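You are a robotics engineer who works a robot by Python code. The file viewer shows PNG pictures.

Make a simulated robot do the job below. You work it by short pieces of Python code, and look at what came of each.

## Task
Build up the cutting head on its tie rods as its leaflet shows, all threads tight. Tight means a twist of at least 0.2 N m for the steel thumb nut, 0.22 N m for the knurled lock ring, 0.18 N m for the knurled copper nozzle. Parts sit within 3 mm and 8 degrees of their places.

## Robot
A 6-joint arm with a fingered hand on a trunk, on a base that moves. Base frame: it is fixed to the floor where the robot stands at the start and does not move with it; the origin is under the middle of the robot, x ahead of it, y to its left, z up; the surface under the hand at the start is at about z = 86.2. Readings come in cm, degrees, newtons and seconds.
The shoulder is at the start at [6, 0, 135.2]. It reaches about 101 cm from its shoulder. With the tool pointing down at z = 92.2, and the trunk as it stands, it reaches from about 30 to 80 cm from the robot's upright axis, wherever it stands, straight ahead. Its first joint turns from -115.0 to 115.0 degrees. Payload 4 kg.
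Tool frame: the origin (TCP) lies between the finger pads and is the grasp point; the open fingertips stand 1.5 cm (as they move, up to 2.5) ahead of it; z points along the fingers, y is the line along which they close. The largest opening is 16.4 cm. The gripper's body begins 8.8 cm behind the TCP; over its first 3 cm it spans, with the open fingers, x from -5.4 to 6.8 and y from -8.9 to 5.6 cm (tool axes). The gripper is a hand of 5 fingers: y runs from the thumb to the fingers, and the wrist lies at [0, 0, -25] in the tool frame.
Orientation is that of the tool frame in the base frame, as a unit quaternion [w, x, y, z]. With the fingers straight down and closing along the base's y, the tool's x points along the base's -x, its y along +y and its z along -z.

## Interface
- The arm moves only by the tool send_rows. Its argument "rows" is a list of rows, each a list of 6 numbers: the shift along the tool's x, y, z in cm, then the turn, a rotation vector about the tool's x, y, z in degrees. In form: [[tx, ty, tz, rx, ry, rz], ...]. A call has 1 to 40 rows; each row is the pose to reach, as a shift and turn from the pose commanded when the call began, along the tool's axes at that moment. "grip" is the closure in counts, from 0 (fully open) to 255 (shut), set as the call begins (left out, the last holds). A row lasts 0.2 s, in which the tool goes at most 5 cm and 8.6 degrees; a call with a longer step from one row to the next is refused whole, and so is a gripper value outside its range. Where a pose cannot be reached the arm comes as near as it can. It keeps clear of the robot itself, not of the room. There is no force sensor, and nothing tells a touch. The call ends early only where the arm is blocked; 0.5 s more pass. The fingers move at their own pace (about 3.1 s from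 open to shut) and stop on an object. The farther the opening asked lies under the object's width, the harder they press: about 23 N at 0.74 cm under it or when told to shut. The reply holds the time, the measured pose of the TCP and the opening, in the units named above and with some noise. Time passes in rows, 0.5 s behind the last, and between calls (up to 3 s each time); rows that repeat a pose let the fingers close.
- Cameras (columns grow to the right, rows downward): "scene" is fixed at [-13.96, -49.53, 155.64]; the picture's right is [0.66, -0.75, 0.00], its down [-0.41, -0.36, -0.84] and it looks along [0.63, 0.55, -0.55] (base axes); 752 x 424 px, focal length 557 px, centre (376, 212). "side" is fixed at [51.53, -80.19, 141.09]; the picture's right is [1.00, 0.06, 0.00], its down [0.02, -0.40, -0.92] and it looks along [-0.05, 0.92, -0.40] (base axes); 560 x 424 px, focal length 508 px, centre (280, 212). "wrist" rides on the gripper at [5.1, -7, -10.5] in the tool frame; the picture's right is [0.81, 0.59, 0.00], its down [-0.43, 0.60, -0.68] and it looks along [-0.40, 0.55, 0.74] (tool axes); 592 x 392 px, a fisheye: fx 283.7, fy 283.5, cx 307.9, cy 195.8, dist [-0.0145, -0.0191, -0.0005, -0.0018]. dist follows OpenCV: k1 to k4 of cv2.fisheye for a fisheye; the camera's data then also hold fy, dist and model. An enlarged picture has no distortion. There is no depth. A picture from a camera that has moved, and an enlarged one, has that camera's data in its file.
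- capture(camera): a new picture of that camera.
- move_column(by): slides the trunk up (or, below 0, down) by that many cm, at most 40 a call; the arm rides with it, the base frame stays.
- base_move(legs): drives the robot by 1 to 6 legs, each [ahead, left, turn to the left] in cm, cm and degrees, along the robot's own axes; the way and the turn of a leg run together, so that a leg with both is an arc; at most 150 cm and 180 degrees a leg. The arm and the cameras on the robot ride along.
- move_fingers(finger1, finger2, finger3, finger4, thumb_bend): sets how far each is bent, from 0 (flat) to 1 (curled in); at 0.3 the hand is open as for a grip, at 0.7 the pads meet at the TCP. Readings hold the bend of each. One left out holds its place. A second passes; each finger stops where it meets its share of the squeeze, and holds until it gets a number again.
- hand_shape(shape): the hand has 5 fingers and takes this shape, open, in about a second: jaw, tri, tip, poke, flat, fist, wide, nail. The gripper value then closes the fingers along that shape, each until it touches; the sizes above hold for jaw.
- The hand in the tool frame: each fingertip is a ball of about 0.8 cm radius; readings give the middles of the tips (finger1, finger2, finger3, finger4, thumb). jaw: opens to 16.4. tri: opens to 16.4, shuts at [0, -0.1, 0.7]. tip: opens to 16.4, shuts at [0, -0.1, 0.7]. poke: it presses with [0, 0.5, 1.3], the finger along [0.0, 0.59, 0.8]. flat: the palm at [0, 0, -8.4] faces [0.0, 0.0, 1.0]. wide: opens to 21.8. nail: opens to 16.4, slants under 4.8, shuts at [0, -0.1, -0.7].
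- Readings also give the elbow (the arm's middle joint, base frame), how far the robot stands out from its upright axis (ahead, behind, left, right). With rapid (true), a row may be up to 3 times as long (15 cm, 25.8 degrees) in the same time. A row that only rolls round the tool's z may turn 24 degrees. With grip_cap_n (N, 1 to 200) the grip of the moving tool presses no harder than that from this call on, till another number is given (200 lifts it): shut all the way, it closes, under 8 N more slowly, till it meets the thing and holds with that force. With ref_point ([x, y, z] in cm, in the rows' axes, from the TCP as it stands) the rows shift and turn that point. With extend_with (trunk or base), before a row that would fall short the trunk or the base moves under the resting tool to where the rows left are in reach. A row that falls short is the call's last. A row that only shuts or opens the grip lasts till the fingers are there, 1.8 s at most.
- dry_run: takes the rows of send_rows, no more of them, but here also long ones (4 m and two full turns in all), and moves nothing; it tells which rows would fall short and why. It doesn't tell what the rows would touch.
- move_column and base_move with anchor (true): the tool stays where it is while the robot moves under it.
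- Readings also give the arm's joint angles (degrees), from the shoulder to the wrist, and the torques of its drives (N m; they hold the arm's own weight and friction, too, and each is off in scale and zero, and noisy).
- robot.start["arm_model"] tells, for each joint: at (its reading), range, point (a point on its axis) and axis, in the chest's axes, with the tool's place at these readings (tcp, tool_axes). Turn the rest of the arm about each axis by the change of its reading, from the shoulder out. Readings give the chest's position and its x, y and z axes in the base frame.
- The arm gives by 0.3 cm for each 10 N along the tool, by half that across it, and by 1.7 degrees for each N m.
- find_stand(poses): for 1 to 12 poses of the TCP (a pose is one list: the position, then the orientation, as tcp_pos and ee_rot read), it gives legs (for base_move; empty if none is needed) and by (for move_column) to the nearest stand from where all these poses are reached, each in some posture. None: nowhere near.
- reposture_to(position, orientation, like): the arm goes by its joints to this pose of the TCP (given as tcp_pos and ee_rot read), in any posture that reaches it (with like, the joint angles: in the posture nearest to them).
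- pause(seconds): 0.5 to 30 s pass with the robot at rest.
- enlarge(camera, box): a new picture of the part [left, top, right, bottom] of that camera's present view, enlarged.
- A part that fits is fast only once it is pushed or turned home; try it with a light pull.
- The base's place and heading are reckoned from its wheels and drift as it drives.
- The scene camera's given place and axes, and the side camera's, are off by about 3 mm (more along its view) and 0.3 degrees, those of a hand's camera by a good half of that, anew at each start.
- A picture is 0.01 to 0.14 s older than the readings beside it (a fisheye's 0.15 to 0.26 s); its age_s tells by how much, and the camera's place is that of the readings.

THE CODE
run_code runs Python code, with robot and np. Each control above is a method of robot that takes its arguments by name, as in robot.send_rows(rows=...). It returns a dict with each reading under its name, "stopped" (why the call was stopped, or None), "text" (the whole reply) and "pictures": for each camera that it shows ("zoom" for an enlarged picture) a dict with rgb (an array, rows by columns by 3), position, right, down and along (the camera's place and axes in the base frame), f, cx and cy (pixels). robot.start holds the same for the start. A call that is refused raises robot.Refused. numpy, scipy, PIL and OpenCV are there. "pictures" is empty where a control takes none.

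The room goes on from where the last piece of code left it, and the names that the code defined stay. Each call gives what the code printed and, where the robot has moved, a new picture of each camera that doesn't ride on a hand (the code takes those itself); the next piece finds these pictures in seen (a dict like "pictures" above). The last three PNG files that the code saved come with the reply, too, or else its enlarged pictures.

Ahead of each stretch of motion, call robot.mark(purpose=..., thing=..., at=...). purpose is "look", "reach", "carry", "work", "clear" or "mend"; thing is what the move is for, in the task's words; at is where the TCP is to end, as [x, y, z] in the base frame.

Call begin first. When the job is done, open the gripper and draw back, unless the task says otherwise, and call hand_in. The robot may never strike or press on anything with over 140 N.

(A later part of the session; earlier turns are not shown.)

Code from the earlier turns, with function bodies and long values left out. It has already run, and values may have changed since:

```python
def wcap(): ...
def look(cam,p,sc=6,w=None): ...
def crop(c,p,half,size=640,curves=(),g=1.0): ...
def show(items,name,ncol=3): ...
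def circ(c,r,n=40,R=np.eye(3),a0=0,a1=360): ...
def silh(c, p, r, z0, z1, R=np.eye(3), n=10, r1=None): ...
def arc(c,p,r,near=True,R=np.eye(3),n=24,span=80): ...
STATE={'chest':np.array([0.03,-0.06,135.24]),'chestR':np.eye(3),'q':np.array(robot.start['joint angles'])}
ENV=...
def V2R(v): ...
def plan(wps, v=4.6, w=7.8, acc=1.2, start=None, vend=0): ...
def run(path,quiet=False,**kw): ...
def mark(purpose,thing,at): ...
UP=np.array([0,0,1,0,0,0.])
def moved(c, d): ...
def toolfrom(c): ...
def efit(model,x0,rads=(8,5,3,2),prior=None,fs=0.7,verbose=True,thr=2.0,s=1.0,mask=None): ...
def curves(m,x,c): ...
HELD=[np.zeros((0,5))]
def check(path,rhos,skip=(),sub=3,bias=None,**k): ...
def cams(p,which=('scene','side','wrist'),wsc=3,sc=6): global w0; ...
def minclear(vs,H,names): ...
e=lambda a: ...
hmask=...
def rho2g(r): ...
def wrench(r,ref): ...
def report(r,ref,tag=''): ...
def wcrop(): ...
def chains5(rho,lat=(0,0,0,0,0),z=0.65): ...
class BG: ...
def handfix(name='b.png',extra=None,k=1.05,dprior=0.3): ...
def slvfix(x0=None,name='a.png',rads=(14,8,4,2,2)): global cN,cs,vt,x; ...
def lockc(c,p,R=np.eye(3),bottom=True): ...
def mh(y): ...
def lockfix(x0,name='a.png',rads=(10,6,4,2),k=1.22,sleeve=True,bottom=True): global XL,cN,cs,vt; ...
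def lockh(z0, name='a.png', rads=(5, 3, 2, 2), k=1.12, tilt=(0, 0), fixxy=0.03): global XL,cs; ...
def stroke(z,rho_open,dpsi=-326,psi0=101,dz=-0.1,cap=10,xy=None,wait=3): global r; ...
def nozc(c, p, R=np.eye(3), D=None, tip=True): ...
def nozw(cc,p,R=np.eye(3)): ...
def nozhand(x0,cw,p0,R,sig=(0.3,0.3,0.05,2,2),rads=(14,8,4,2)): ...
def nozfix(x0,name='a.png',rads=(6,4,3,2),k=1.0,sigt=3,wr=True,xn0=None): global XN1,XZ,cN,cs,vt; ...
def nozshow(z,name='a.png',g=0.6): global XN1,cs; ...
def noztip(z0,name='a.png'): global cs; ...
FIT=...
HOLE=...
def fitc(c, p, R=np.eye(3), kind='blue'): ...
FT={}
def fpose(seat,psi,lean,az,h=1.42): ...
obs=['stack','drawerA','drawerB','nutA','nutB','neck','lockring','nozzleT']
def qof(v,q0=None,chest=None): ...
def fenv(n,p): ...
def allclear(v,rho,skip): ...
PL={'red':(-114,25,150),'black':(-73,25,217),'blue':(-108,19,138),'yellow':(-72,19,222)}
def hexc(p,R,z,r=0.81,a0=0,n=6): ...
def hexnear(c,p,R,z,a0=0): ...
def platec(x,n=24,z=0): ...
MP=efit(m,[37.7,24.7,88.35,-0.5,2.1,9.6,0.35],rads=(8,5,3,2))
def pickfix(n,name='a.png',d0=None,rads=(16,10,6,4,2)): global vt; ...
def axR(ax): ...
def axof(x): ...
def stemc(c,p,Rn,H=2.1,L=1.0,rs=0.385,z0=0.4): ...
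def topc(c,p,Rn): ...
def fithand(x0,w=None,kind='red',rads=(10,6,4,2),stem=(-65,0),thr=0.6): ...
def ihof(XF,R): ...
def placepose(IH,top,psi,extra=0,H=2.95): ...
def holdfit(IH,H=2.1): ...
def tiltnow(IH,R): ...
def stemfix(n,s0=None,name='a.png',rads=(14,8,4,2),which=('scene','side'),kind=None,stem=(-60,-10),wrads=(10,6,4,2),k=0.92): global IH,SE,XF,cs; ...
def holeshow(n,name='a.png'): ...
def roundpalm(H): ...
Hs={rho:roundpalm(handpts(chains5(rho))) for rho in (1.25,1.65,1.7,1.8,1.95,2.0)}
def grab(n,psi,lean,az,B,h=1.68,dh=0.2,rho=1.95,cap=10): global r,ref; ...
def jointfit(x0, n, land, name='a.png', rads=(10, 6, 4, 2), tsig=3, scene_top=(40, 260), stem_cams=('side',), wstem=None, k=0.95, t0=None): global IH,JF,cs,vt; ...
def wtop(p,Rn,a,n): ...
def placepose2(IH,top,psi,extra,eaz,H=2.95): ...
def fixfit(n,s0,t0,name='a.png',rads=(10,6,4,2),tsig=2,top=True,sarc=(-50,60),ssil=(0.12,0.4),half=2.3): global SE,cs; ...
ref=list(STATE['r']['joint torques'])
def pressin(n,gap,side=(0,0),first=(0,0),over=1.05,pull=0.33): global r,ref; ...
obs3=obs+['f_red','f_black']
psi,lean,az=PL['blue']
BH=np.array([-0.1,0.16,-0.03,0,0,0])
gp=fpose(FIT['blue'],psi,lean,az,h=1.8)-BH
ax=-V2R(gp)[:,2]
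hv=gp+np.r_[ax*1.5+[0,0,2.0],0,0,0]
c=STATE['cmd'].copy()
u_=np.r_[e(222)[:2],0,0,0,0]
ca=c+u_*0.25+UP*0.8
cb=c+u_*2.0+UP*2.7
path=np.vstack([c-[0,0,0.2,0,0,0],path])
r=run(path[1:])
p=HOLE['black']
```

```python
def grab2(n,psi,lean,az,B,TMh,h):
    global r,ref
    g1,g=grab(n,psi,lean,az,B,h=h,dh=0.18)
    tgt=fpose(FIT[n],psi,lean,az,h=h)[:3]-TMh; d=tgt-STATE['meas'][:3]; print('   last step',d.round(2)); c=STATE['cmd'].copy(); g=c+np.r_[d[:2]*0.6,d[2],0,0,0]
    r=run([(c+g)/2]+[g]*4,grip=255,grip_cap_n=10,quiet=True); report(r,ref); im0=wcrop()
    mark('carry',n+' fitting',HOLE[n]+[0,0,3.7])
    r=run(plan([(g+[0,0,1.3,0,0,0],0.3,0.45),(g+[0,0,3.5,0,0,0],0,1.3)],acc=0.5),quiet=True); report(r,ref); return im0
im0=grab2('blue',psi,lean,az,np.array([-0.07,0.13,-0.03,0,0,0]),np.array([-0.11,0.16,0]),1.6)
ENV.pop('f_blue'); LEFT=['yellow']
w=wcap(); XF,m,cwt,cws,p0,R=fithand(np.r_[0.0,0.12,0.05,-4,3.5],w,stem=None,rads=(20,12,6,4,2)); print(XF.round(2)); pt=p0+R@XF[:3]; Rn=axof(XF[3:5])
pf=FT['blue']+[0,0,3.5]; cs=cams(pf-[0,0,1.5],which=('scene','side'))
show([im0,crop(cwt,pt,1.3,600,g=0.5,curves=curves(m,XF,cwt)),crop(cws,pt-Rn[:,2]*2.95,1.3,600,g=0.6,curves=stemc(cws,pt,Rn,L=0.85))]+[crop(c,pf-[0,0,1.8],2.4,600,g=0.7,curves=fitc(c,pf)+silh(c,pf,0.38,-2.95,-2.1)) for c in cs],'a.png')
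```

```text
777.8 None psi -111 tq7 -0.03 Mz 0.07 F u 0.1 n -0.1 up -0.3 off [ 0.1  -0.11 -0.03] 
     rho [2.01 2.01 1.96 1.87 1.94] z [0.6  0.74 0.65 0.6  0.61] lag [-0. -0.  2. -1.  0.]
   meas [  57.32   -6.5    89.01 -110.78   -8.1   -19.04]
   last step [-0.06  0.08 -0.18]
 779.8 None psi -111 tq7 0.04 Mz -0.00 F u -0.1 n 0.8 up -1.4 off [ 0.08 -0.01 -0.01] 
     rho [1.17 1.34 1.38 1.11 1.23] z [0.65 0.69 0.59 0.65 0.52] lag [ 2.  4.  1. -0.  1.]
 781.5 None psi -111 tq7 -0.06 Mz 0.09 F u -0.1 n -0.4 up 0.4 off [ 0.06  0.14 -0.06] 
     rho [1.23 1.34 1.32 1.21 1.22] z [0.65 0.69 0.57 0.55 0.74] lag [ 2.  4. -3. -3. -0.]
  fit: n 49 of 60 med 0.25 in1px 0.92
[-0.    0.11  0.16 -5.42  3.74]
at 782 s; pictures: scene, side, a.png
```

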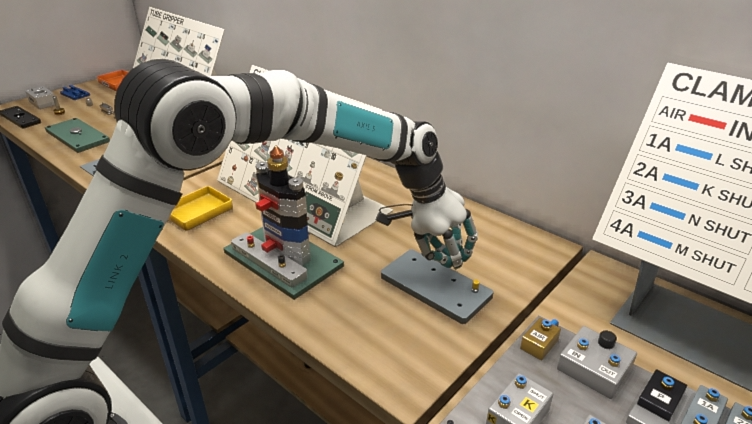

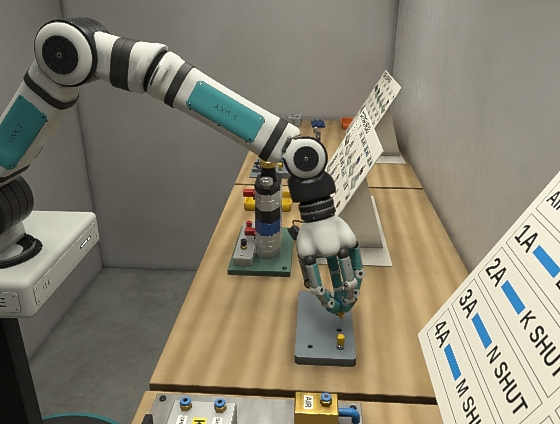

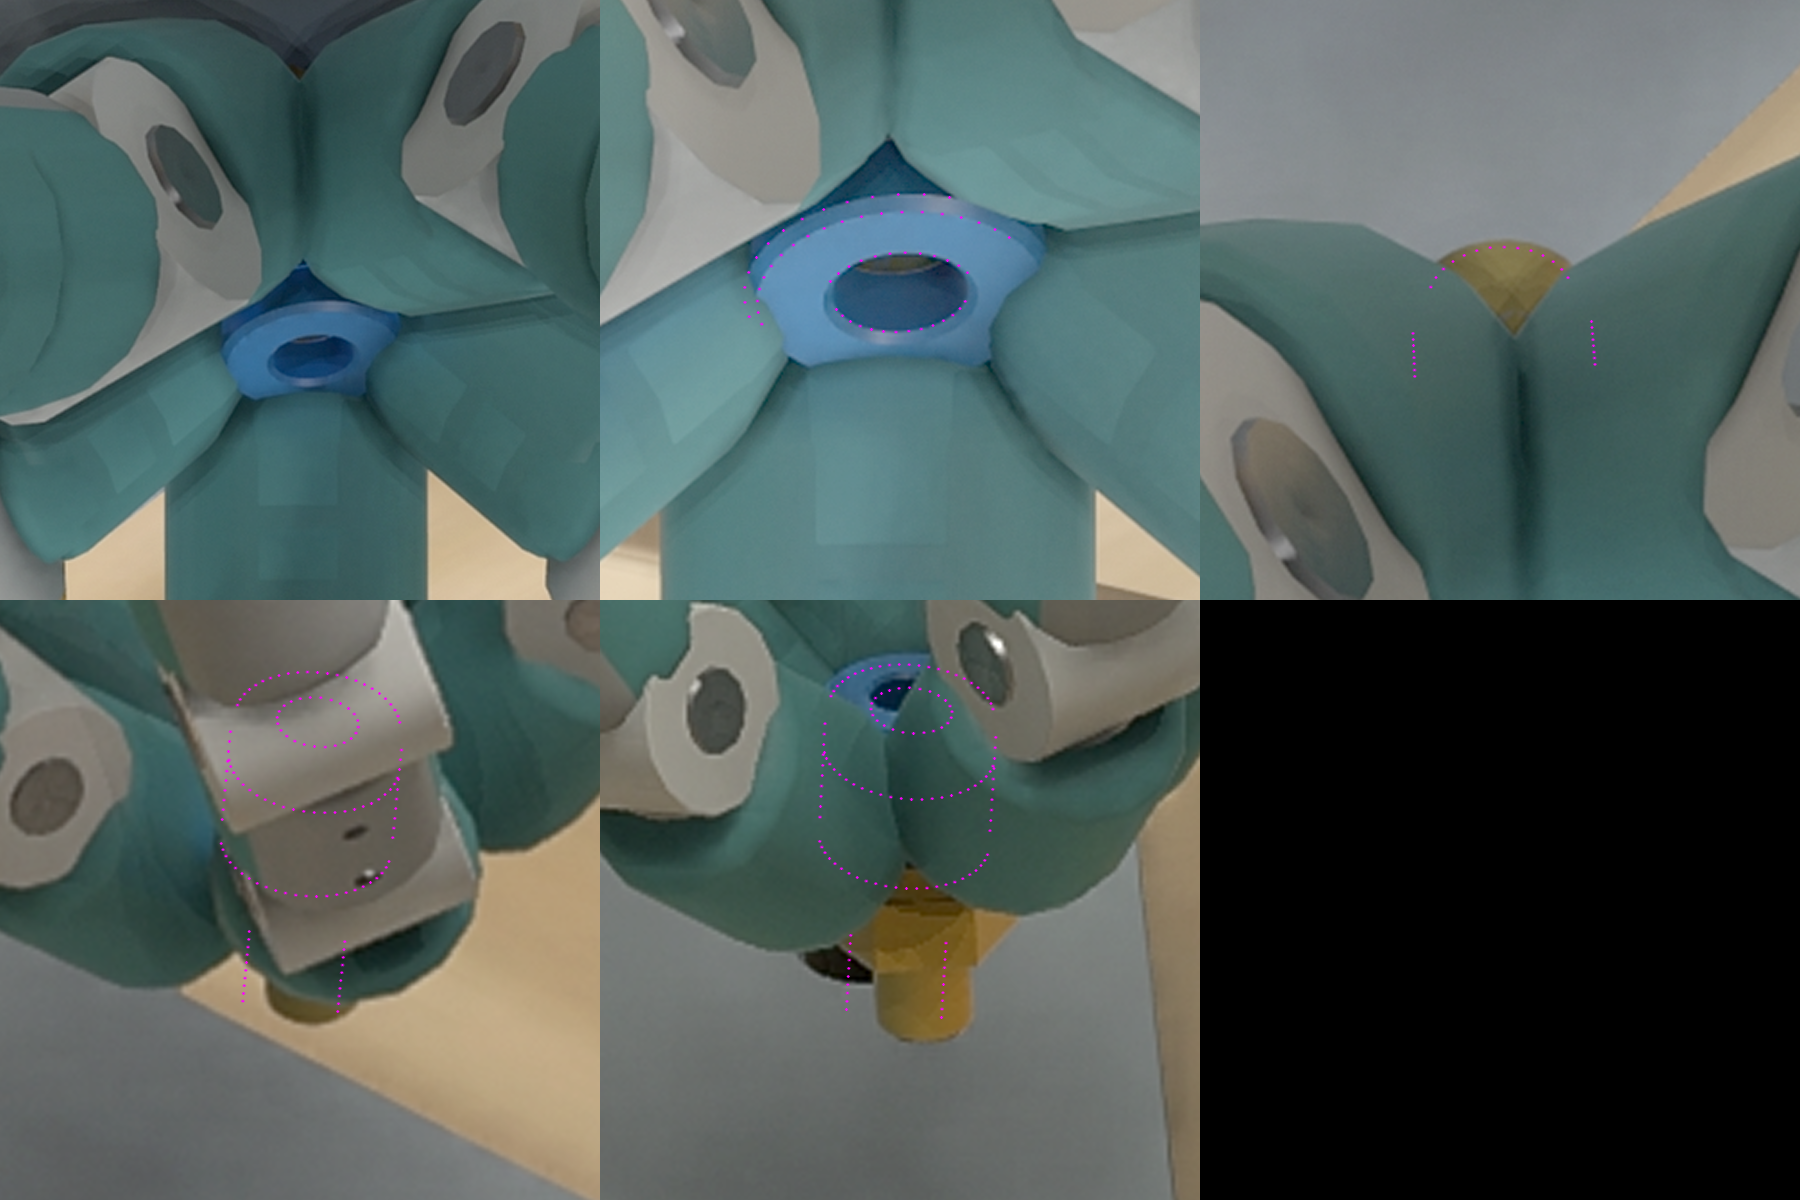

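```python
XF,m,cwt,cws,p0,R=fithand(XF,w,stem=(-45,45)); print(XF.round(2)); IH=ihof(XF,R); holdfit(IH)
for psi in (-117,-114,-111,-108):
    vs=[placepose2(IH,HOLE['blue']+[0,0,2.1+dz],psi,2.5,135) for dz in (0,0.7,1.4)]; print(psi,np.hypot(*vs[0][4:]).round(1),[minclear([v],Hs[1.25],obs3) for v in vs],minclear(vs[:1],Hs[1.65],obs3))
BM=np.array([-0.05,0.2,-0.15,0,0,0])
hv=placepose2(IH,HOLE['blue']+[0,0,2.95+0.7],-113,2.5,135)-BM; h2=hv+[-0.25,0.3,0,0,0,0]; o=hv.copy(); o[:3]=0
path=plan([(o+[34,0,97,0,0,0],11),(o+[30.5,28,96.5,0,0,0],6),(h2+[-2,1.0,2.2,0,0,0],1.5,3),(h2,0,1.2)])
check(path,chains5(1.25),top=7,bias=BM)
```

```text
fit: n 59 of 70 med 0.27 in1px 0.90
[ 0.03  0.07  0.1  -5.    3.35]
-117 17.3 [(0.53, 'f_red', 'f3'), (0.77, 'f_red', 'f3'), (1.05, 'stack', 'f3')] (0.34, 'f_red', 'f3')
-114 17.3 [(0.58, 'f_red', 'f3'), (0.81, 'f_red', 'f3'), (0.94, 'stack', 'f3')] (0.41, 'f_red', 'f3')
-111 17.3 [(0.64, 'f_red', 'f3'), (0.85, 'stack', 'f3'), (0.85, 'stack', 'f3')] (0.49, 'f_red', 'f3')
-108 17.3 [(0.69, 'f_red', 'f4'), (0.76, 'stack', 'f3'), (0.76, 'stack', 'f3')] (0.44, 'stack', 'f3')
 rows 18 | every row is in reach
 clear: [(0.67, 'manifold', 'held', 54), (0.96, 'drawerB', 'f2', 35), (1.28, 'stack', 'f3', 54), (1.46, 'f_red', 'f3', 54), (2.38, 'nutB', 'palm', 54), (2.55, 'holder', 'held', 0), (2.67, 'plate', 'held', 54)]
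 q end [-40.  22.   0. 102. -21.  57.  74.] min [-42.  -3.   0.  87. -21.  44.  27.] max [  5.  32.   0. 127. -18.  60.  75.] ik err 0.00
at 782 s; pictures: scene, side, 2794_zoom.png, 2795_zoom.png
```

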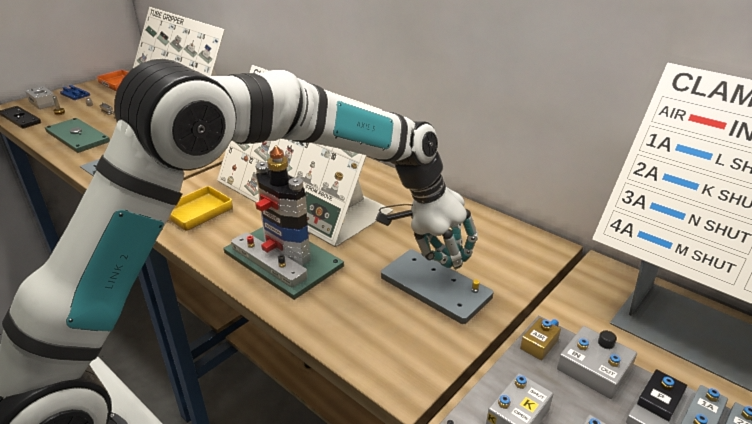

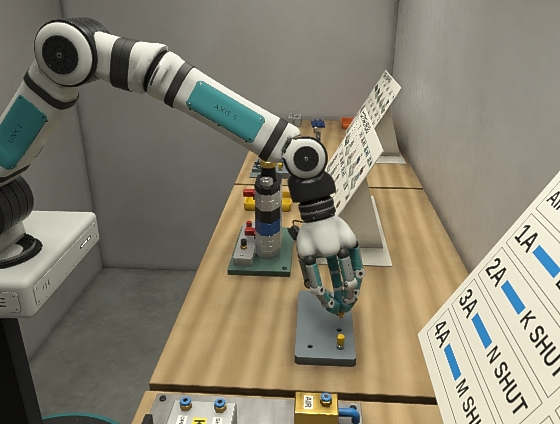

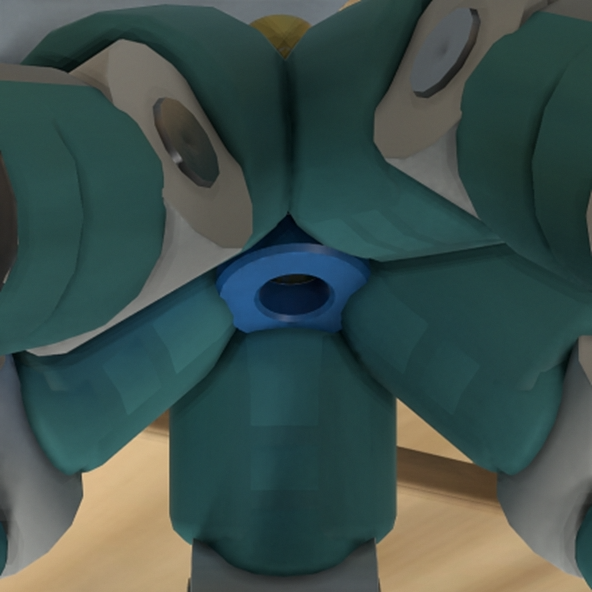

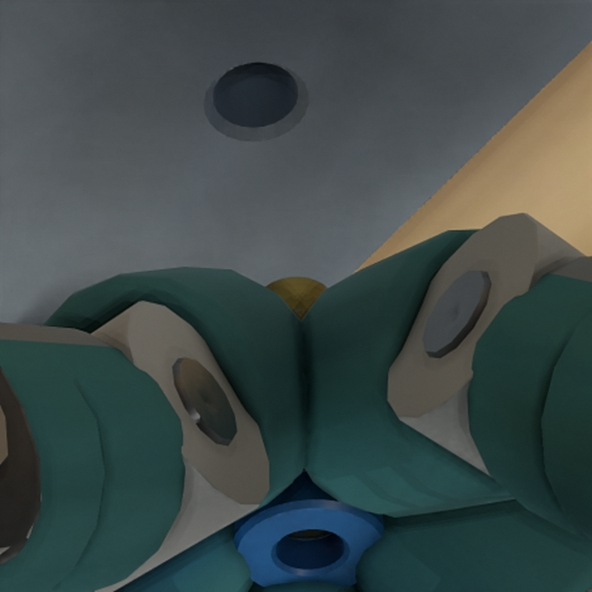

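```python
hv=placepose2(IH,HOLE['blue']+[0,0,2.95+0.65],-111,2.3,135)-BM; o=hv.copy(); o[:3]=0
path=plan([(o+[33,0,97,0,0,0],11),(o+[29.5,30,96.5,0,0,0],6),(hv+[-2,1.0,2.2,0,0,0],1.5,3),(hv,0,1.2)])
r=run(path)
R=V2R(STATE['meas']); t0=tiltnow(IH,R); TM=np.array([-0.1,0.2,-0.1]); pt=STATE['meas'][:3]+TM+R@IH[0]; s0=pt-axof(t0)[:,2]*2.95; print(s0-HOLE['blue'],t0)
cs=cams(s0+[0,0,1],which=('scene','side')); w=wcap(); cw=look('wrist',s0-TM,sc=5,w=w)
show([crop(c,HOLE['blue']+[0,0,1.3],2.3,640,g=0.65,curves=stemc(c,pt,axof(t0),L=0.85)+[circ(HOLE['blue'],0.48,20)]) for c in cs]+[crop(cw,s0-TM,2,640,g=0.7)],'a.png')
```

```text
t 785.8 stopped None | meas [  37.33   32.69   91.96 -111.01   -7.62  -15.15] off [ 0.03  0.02 -0.21 -0.01 -0.06  0.17] | w 0.85 bend [0.68, 0.68, 0.68, 0.68, 0.68]
   q [-38.8, 21.8, 0.0, 102.2, -20.4, 56.5, 71.3] tq [-0.48, -19.46, 0.14, -5.77, -0.39, -0.03, 0.07]
[-0.03  0.02  0.49] [-1.44  1.62]
at 786 s; pictures: scene, side, a.png
```

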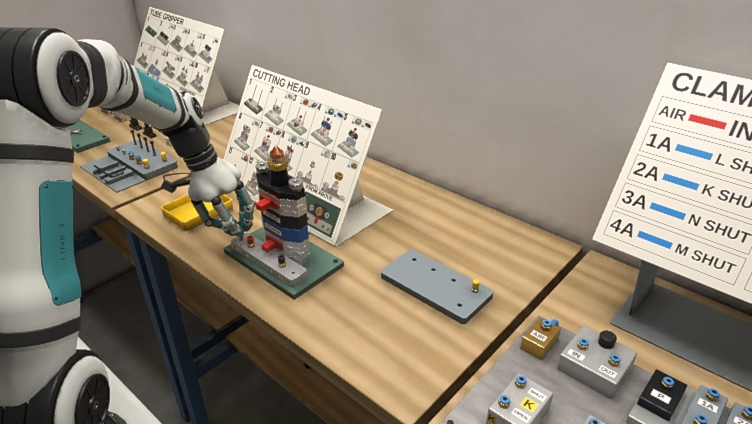

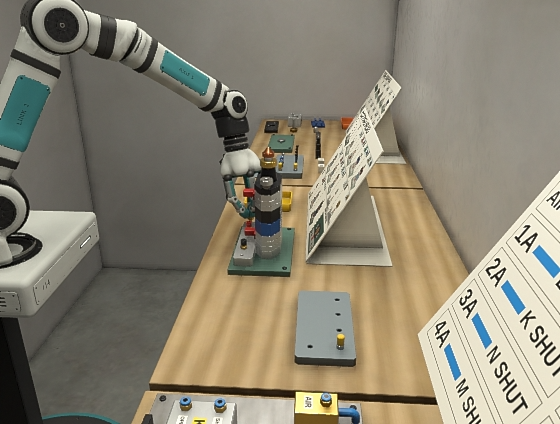

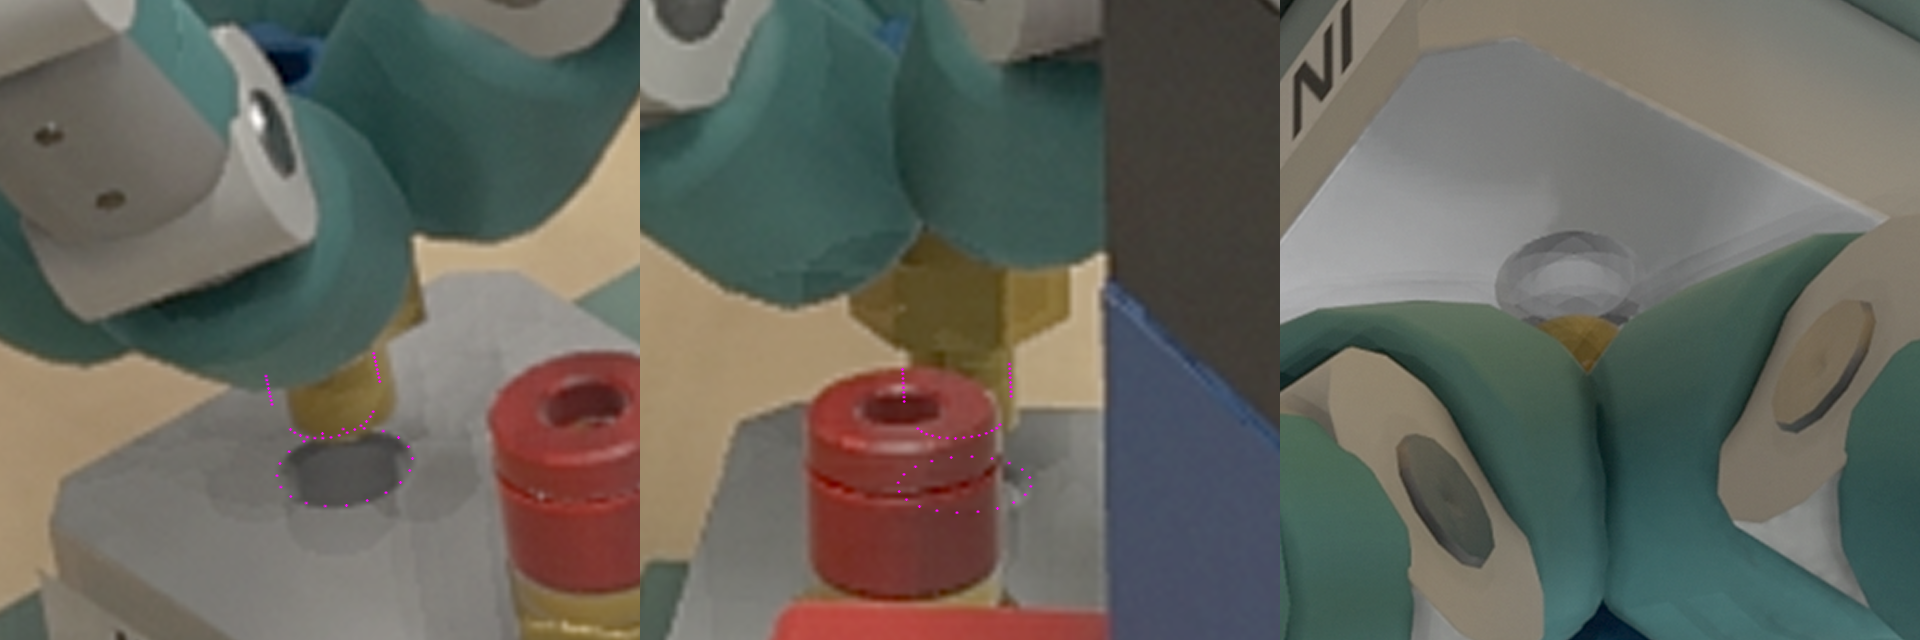

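```python
def stem3(n,s0,t0,name='a.png',rads=(5,3,2,2),side=((0.15,0.4),(0.55,0.8)),scene=(0.12,0.4),sarc=(-65,65),warc=(-45,45),sidearc=False):
    global cs,SE
    rs=0.29 if n=='yellow' else 0.385; Rn=axof(t0); ax=Rn[:,2]; cs=cams(s0+[0,0,0.5],which=('scene','side')); w=wcap(); v0=toolfrom(w); d0=np.r_[STATE['meas'][:3]+TM-v0[:3]]
    cw=look('wrist',HOLE[n]-d0,sc=4,w=w)
    def ml(d):
        cc=moved(cw,np.r_[d,0,0,0]); return [(cc,cv) for cv in platec(MP,n=70)+[arc(cc,HOLE[n],rs+0.095,True,n=24,span=100)]]
    d=efit(ml,d0,rads=(16,10,6,3,2),mask=hmask(v0+np.r_[d0,0,0,0],1.1),prior=lambda d:(d-d0)/0.15,thr=1.0); print('true-meas',(v0[:3]+d-STATE['meas'][:3]).round(2)); cc=moved(cw,np.r_[d,0,0,0])
    az=[np.degrees(np.arctan2(*(c['position']-s0)[[1,0]])) for c in cs+[cc]]
    def m(s):
        out=[]
        if scene: out+=[(cs[0],cv) for cv in silh(cs[0],s,rs,scene[0],scene[1],Rn,n=8)]
        if sarc: out+=[(cs[0],circ(s+ax*0.02,rs-0.05,16,Rn,az[0]+sarc[0],az[0]+sarc[1]))]
        if side: out+=[(cs[1],silh(cs[1],s,rs,*side[k],Rn,n=8)[k]) for k in (0,1)]
        if sidearc: out+=[(cs[1],arc(cs[1],s+ax*0.02,rs-0.05,True,Rn,n=16,span=70))]
        if warc: out+=[(cc,circ(s+ax*0.03,rs-0.045,12,Rn,az[2]+warc[0],az[2]+warc[1]))]
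        return out
    s=efit(m,s0,rads=rads,prior=lambda s:(s-s0)/0.3,thr=0.8); SE=s; print('stem end - hole',(s-HOLE[n]).round(3))
    show([crop(c,s+[0,0,0.2],1.5,640,g=0.65,curves=curves(m,s,c)+[circ(HOLE[n],rs+0.095,20)]) for c in cs]+[crop(cc,s,1.5,640,g=0.7,curves=curves(m,s,cw)+curves(ml,d,cw))],name); return s
s=stem3('blue',HOLE['blue']+[0.03,-0.08,0.54],t0)
```

```text
fit: n 86 of 320 med 0.50 in1px 0.85
true-meas [-0.13  0.3  -0.02]
  fit: n 54 of 60 med 0.37 in1px 0.96
stem end - hole [ 0.01 -0.09  0.47]
at 786 s; pictures: a.png
```

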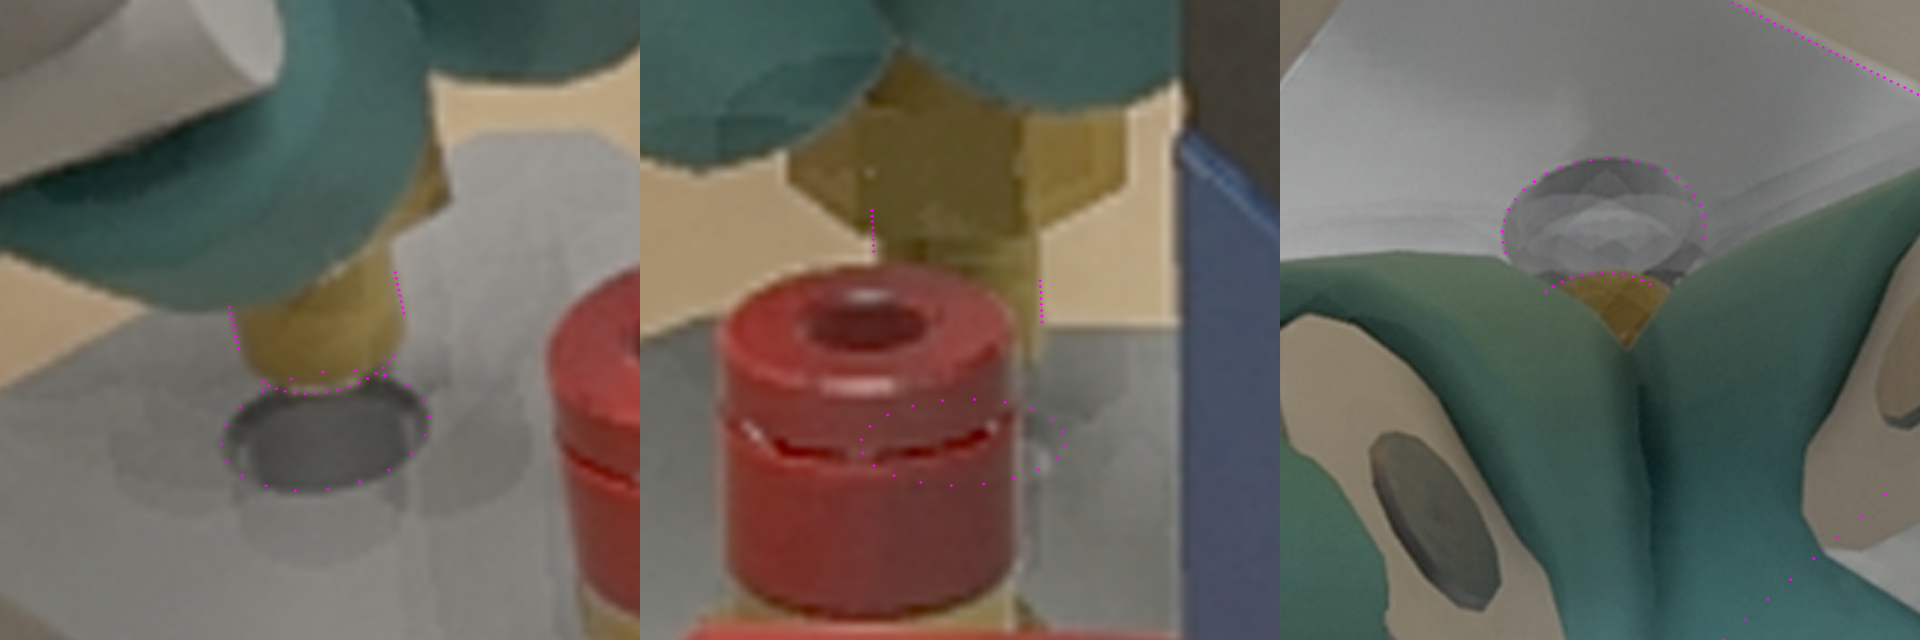

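```python
def pressin(n,gap,side=(0,0),first=(0,0),over=1.0,pull=0.33):
    global r,ref
    ref=list(STATE['r']['joint torques']); c=STATE['cmd'].copy(); c1=c+[first[0],first[1],-0.12,0,0,0]
    g=c+[first[0],first[1],-gap-0.45,0,0,0]; r=run(np.vstack([c1,plan([g],v=0.3,acc=0.4,start=c1)]),quiet=True); report(r,ref,'enter')
    if wrench(r,ref)[2]<-3.5: print('resists'); holeshow(n); return False
    mark('work',n+' fitting',HOLE[n]+[0,0,2.2])
    home=g+[side[0],side[1],-0.4,0,0,0]; r=run(plan([(home,0.1),home-UP*over],v=0.3,acc=0.4),quiet=True); report(r,ref,'press'); holeshow(n,'b.png')
    r=run(plan([home+UP*pull],v=0.45,acc=0.5),quiet=True); report(r,ref,'pull'); holeshow(n); return True
ok=pressin('blue',0.47,side=(0.04,-0.04),first=(-0.03,0.08))
```

```text
enter 787.1 None psi -111 tq7 0.03 Mz 0.00 F u -0.0 n 0.0 up 0.1 off [ 0.01  0.12 -0.09] 
     rho [1.14 1.34 1.35 1.12 1.13] z [0.56 0.69 0.61 0.65 0.6 ] lag [2. 4. 4. 1. 1.]
press 788.6 None psi -111 tq7 -0.01 Mz 0.02 F u 2.6 n 1.0 up -13.1 off [-0.03  0.03  0.4 ] 
     rho [1.04 1.34 1.3  1.2  1.06] z [0.52 0.67 0.54 0.64 0.44] lag [-1. -4.  0.  3. -2.]
pull 789.9 None psi -111 tq7 0.01 Mz 0.05 F u -0.2 n 1.4 up -0.5 off [ 0.13  0.15 -0.03] 
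     rho [1.14 1.25 1.27 1.13 1.08] z [0.6  0.7  0.62 0.53 0.59] lag [ 2. 12.  6. 10. -2.]
at 790 s; pictures: scene, side, b.png, a.png
```

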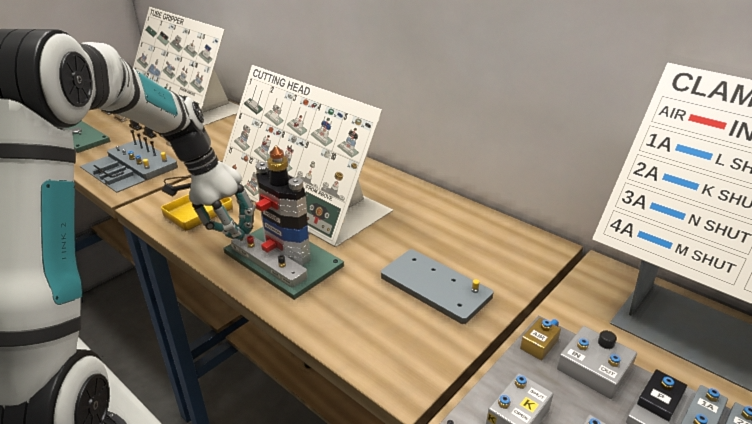

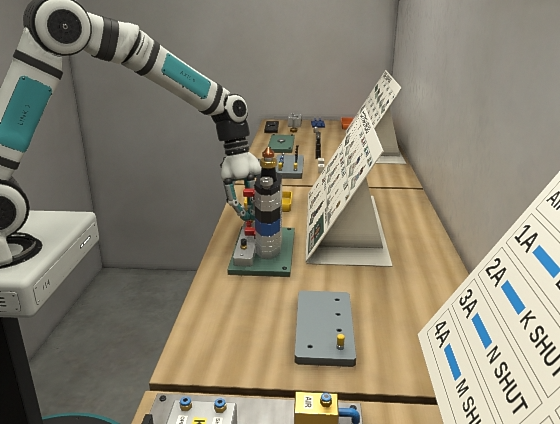

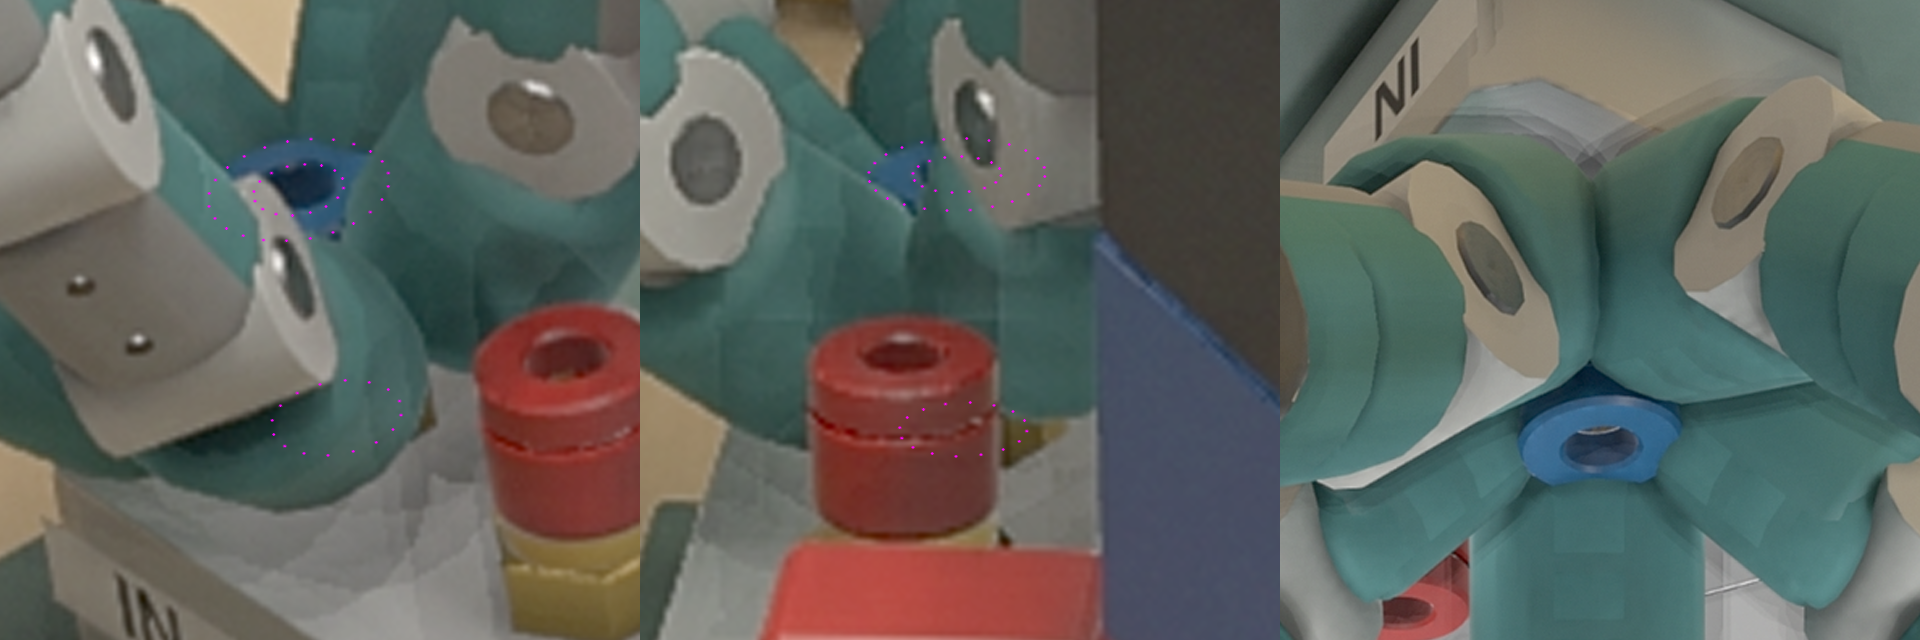

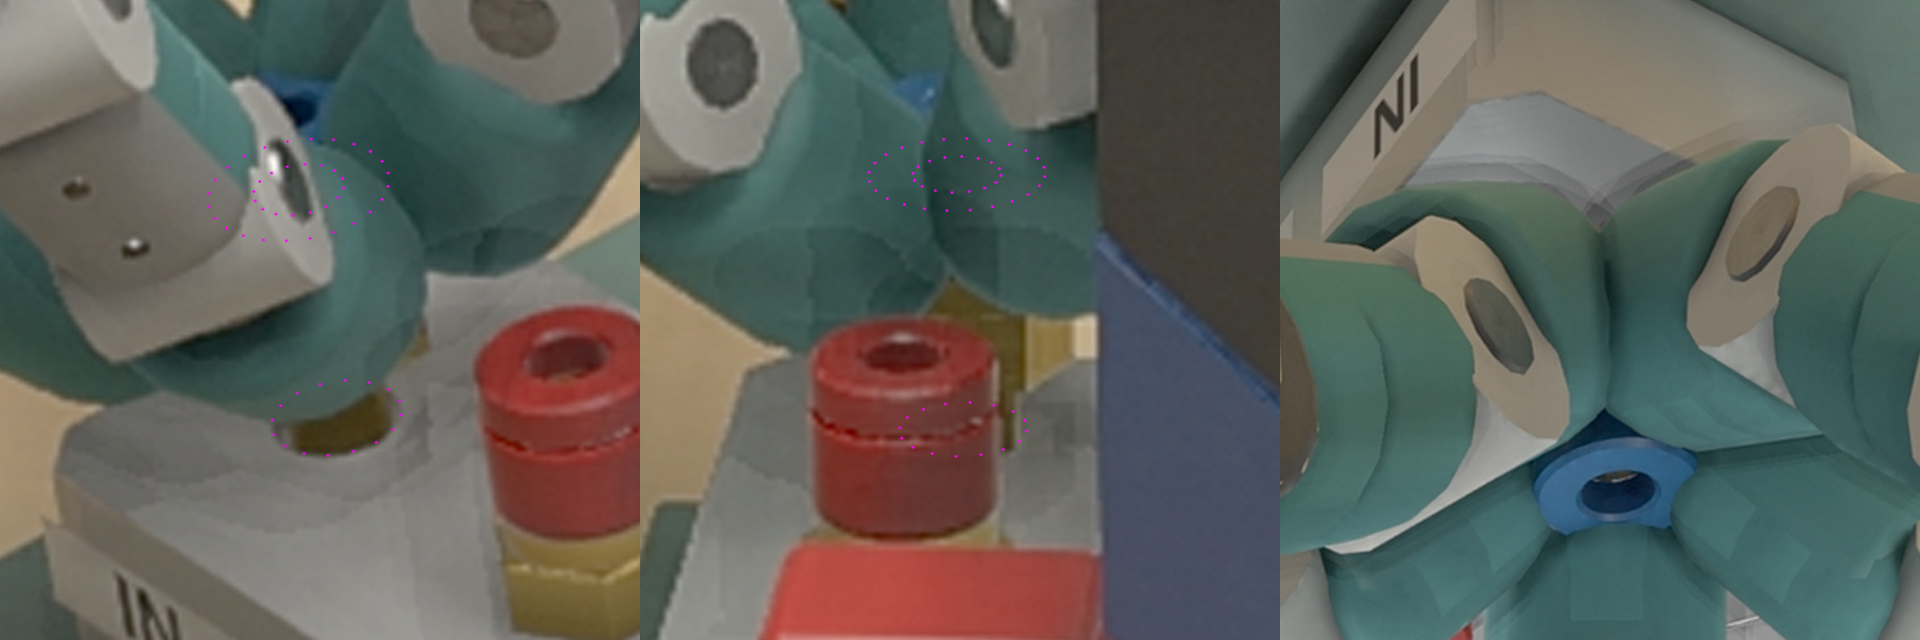

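```python
mark('mend','blue fitting',HOLE['blue']+[0,0,2.2])
c=STATE['cmd'].copy(); home=c-UP*0.55
r=run(plan([c+UP*0.7],v=0.4,acc=0.5),quiet=True); report(r,ref,'clear')
s=stem3('blue',HOLE['blue']+[0,0,0.55],t0,name='c.png',rads=(12,6,3,2))
```

```text
clear 791.0 None psi -111 tq7 0.04 Mz 0.03 F u -0.4 n -0.6 up -0.8 off [-0.21 -0.03 -0.05] 
     rho [1.14 1.26 1.37 1.21 1.08] z [0.6  0.7  0.58 0.59 0.59] lag [ 2.  3.  2. -1. -2.]
  fit: n 68 of 320 med 0.29 in1px 0.84
true-meas [ 0.04  0.41 -0.1 ]
  fit: n 49 of 60 med 0.31 in1px 0.94
stem end - hole [ 0.04 -0.03  0.3 ]
at 791 s; pictures: scene, side, c.png
```

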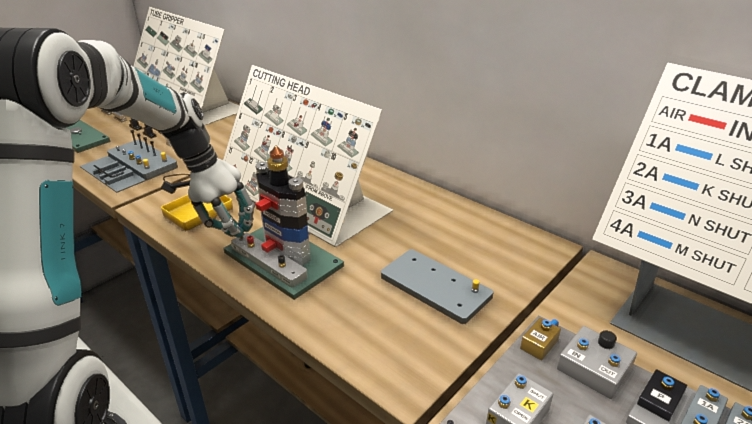

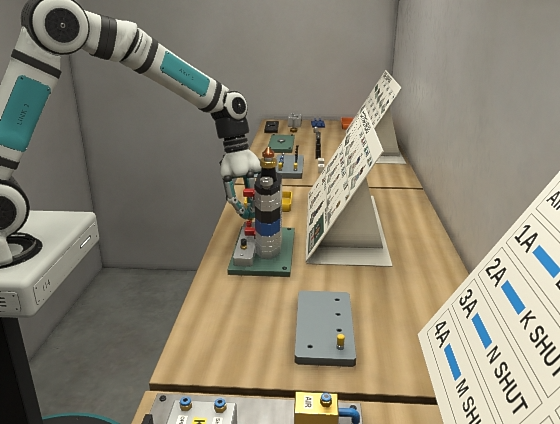

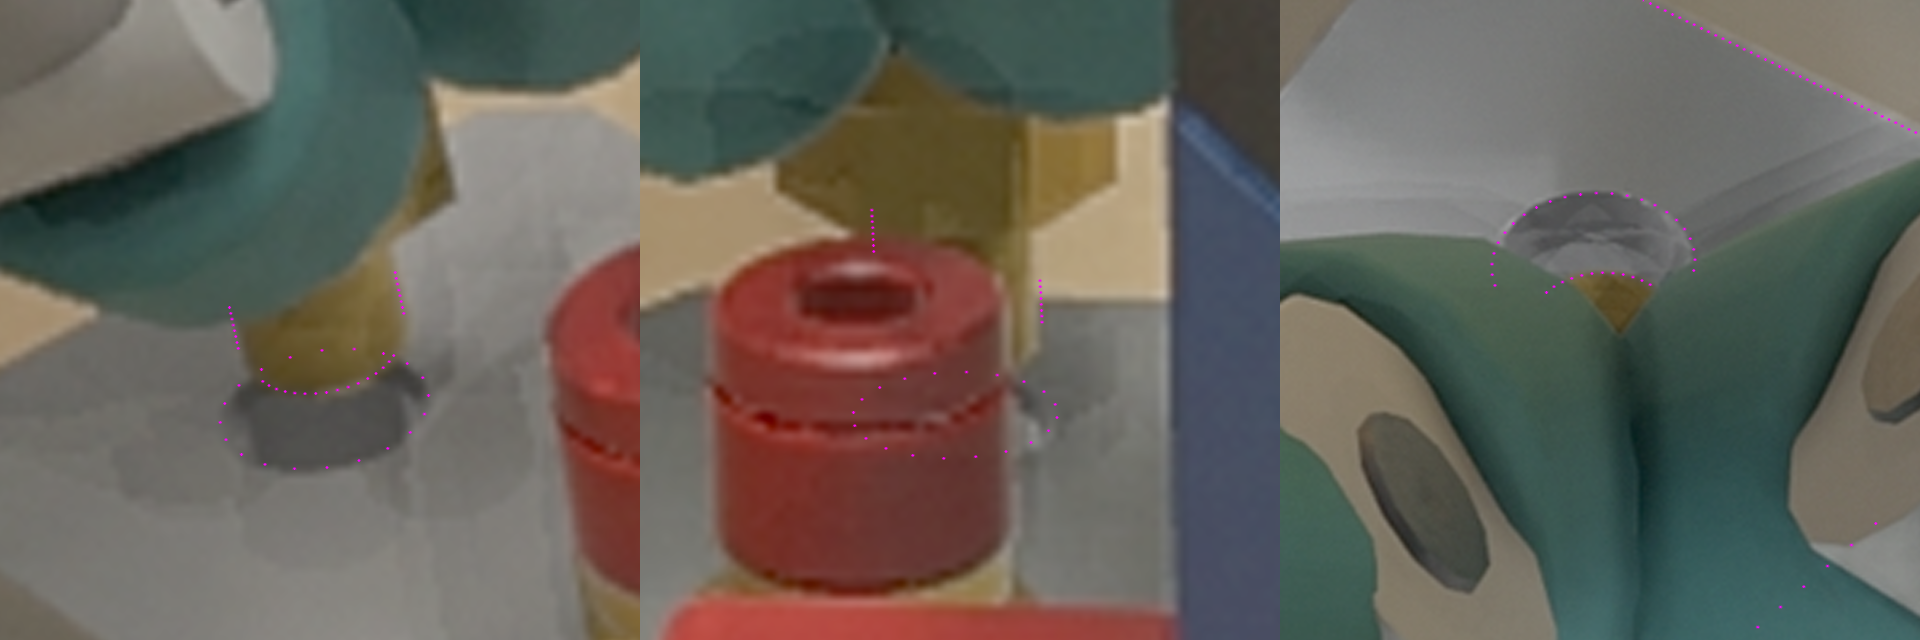

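```python
ok=pressin('blue',0.45,side=(0.0,-0.02),first=(-0.01,0.05),over=1.35,pull=0.3)
```

```text
enter 792.4 None psi -111 tq7 -0.04 Mz 0.06 F u -0.3 n 1.2 up 1.2 off [-0.03  0.07 -0.14] 
     rho [1.13 1.25 1.29 1.12 1.08] z [0.55 0.71 0.65 0.69 0.59] lag [-3. -9. -3.  1. -2.]
press 794.0 None psi -111 tq7 0.05 Mz -0.13 F u 6.4 n -0.9 up -21.7 off [-0.05  0.01  1.11] 
     rho [0.95 1.28 1.35 1.16 0.99] z [0.53 0.75 0.74 0.6  0.52] lag [ -2. -12.  -2.   8.   3.]
pull 795.5 None psi -111 tq7 -0.02 Mz 0.10 F u 0.3 n 0.9 up 6.0 off [ 0.02 -0.07 -0.29] 
     rho [1.03 1.22 1.36 1.08 1.08] z [0.57 0.72 0.69 0.68 0.55] lag [ 5. -8. -4.  4. -3.]
at 795 s; pictures: scene, side, b.png, a.png
```

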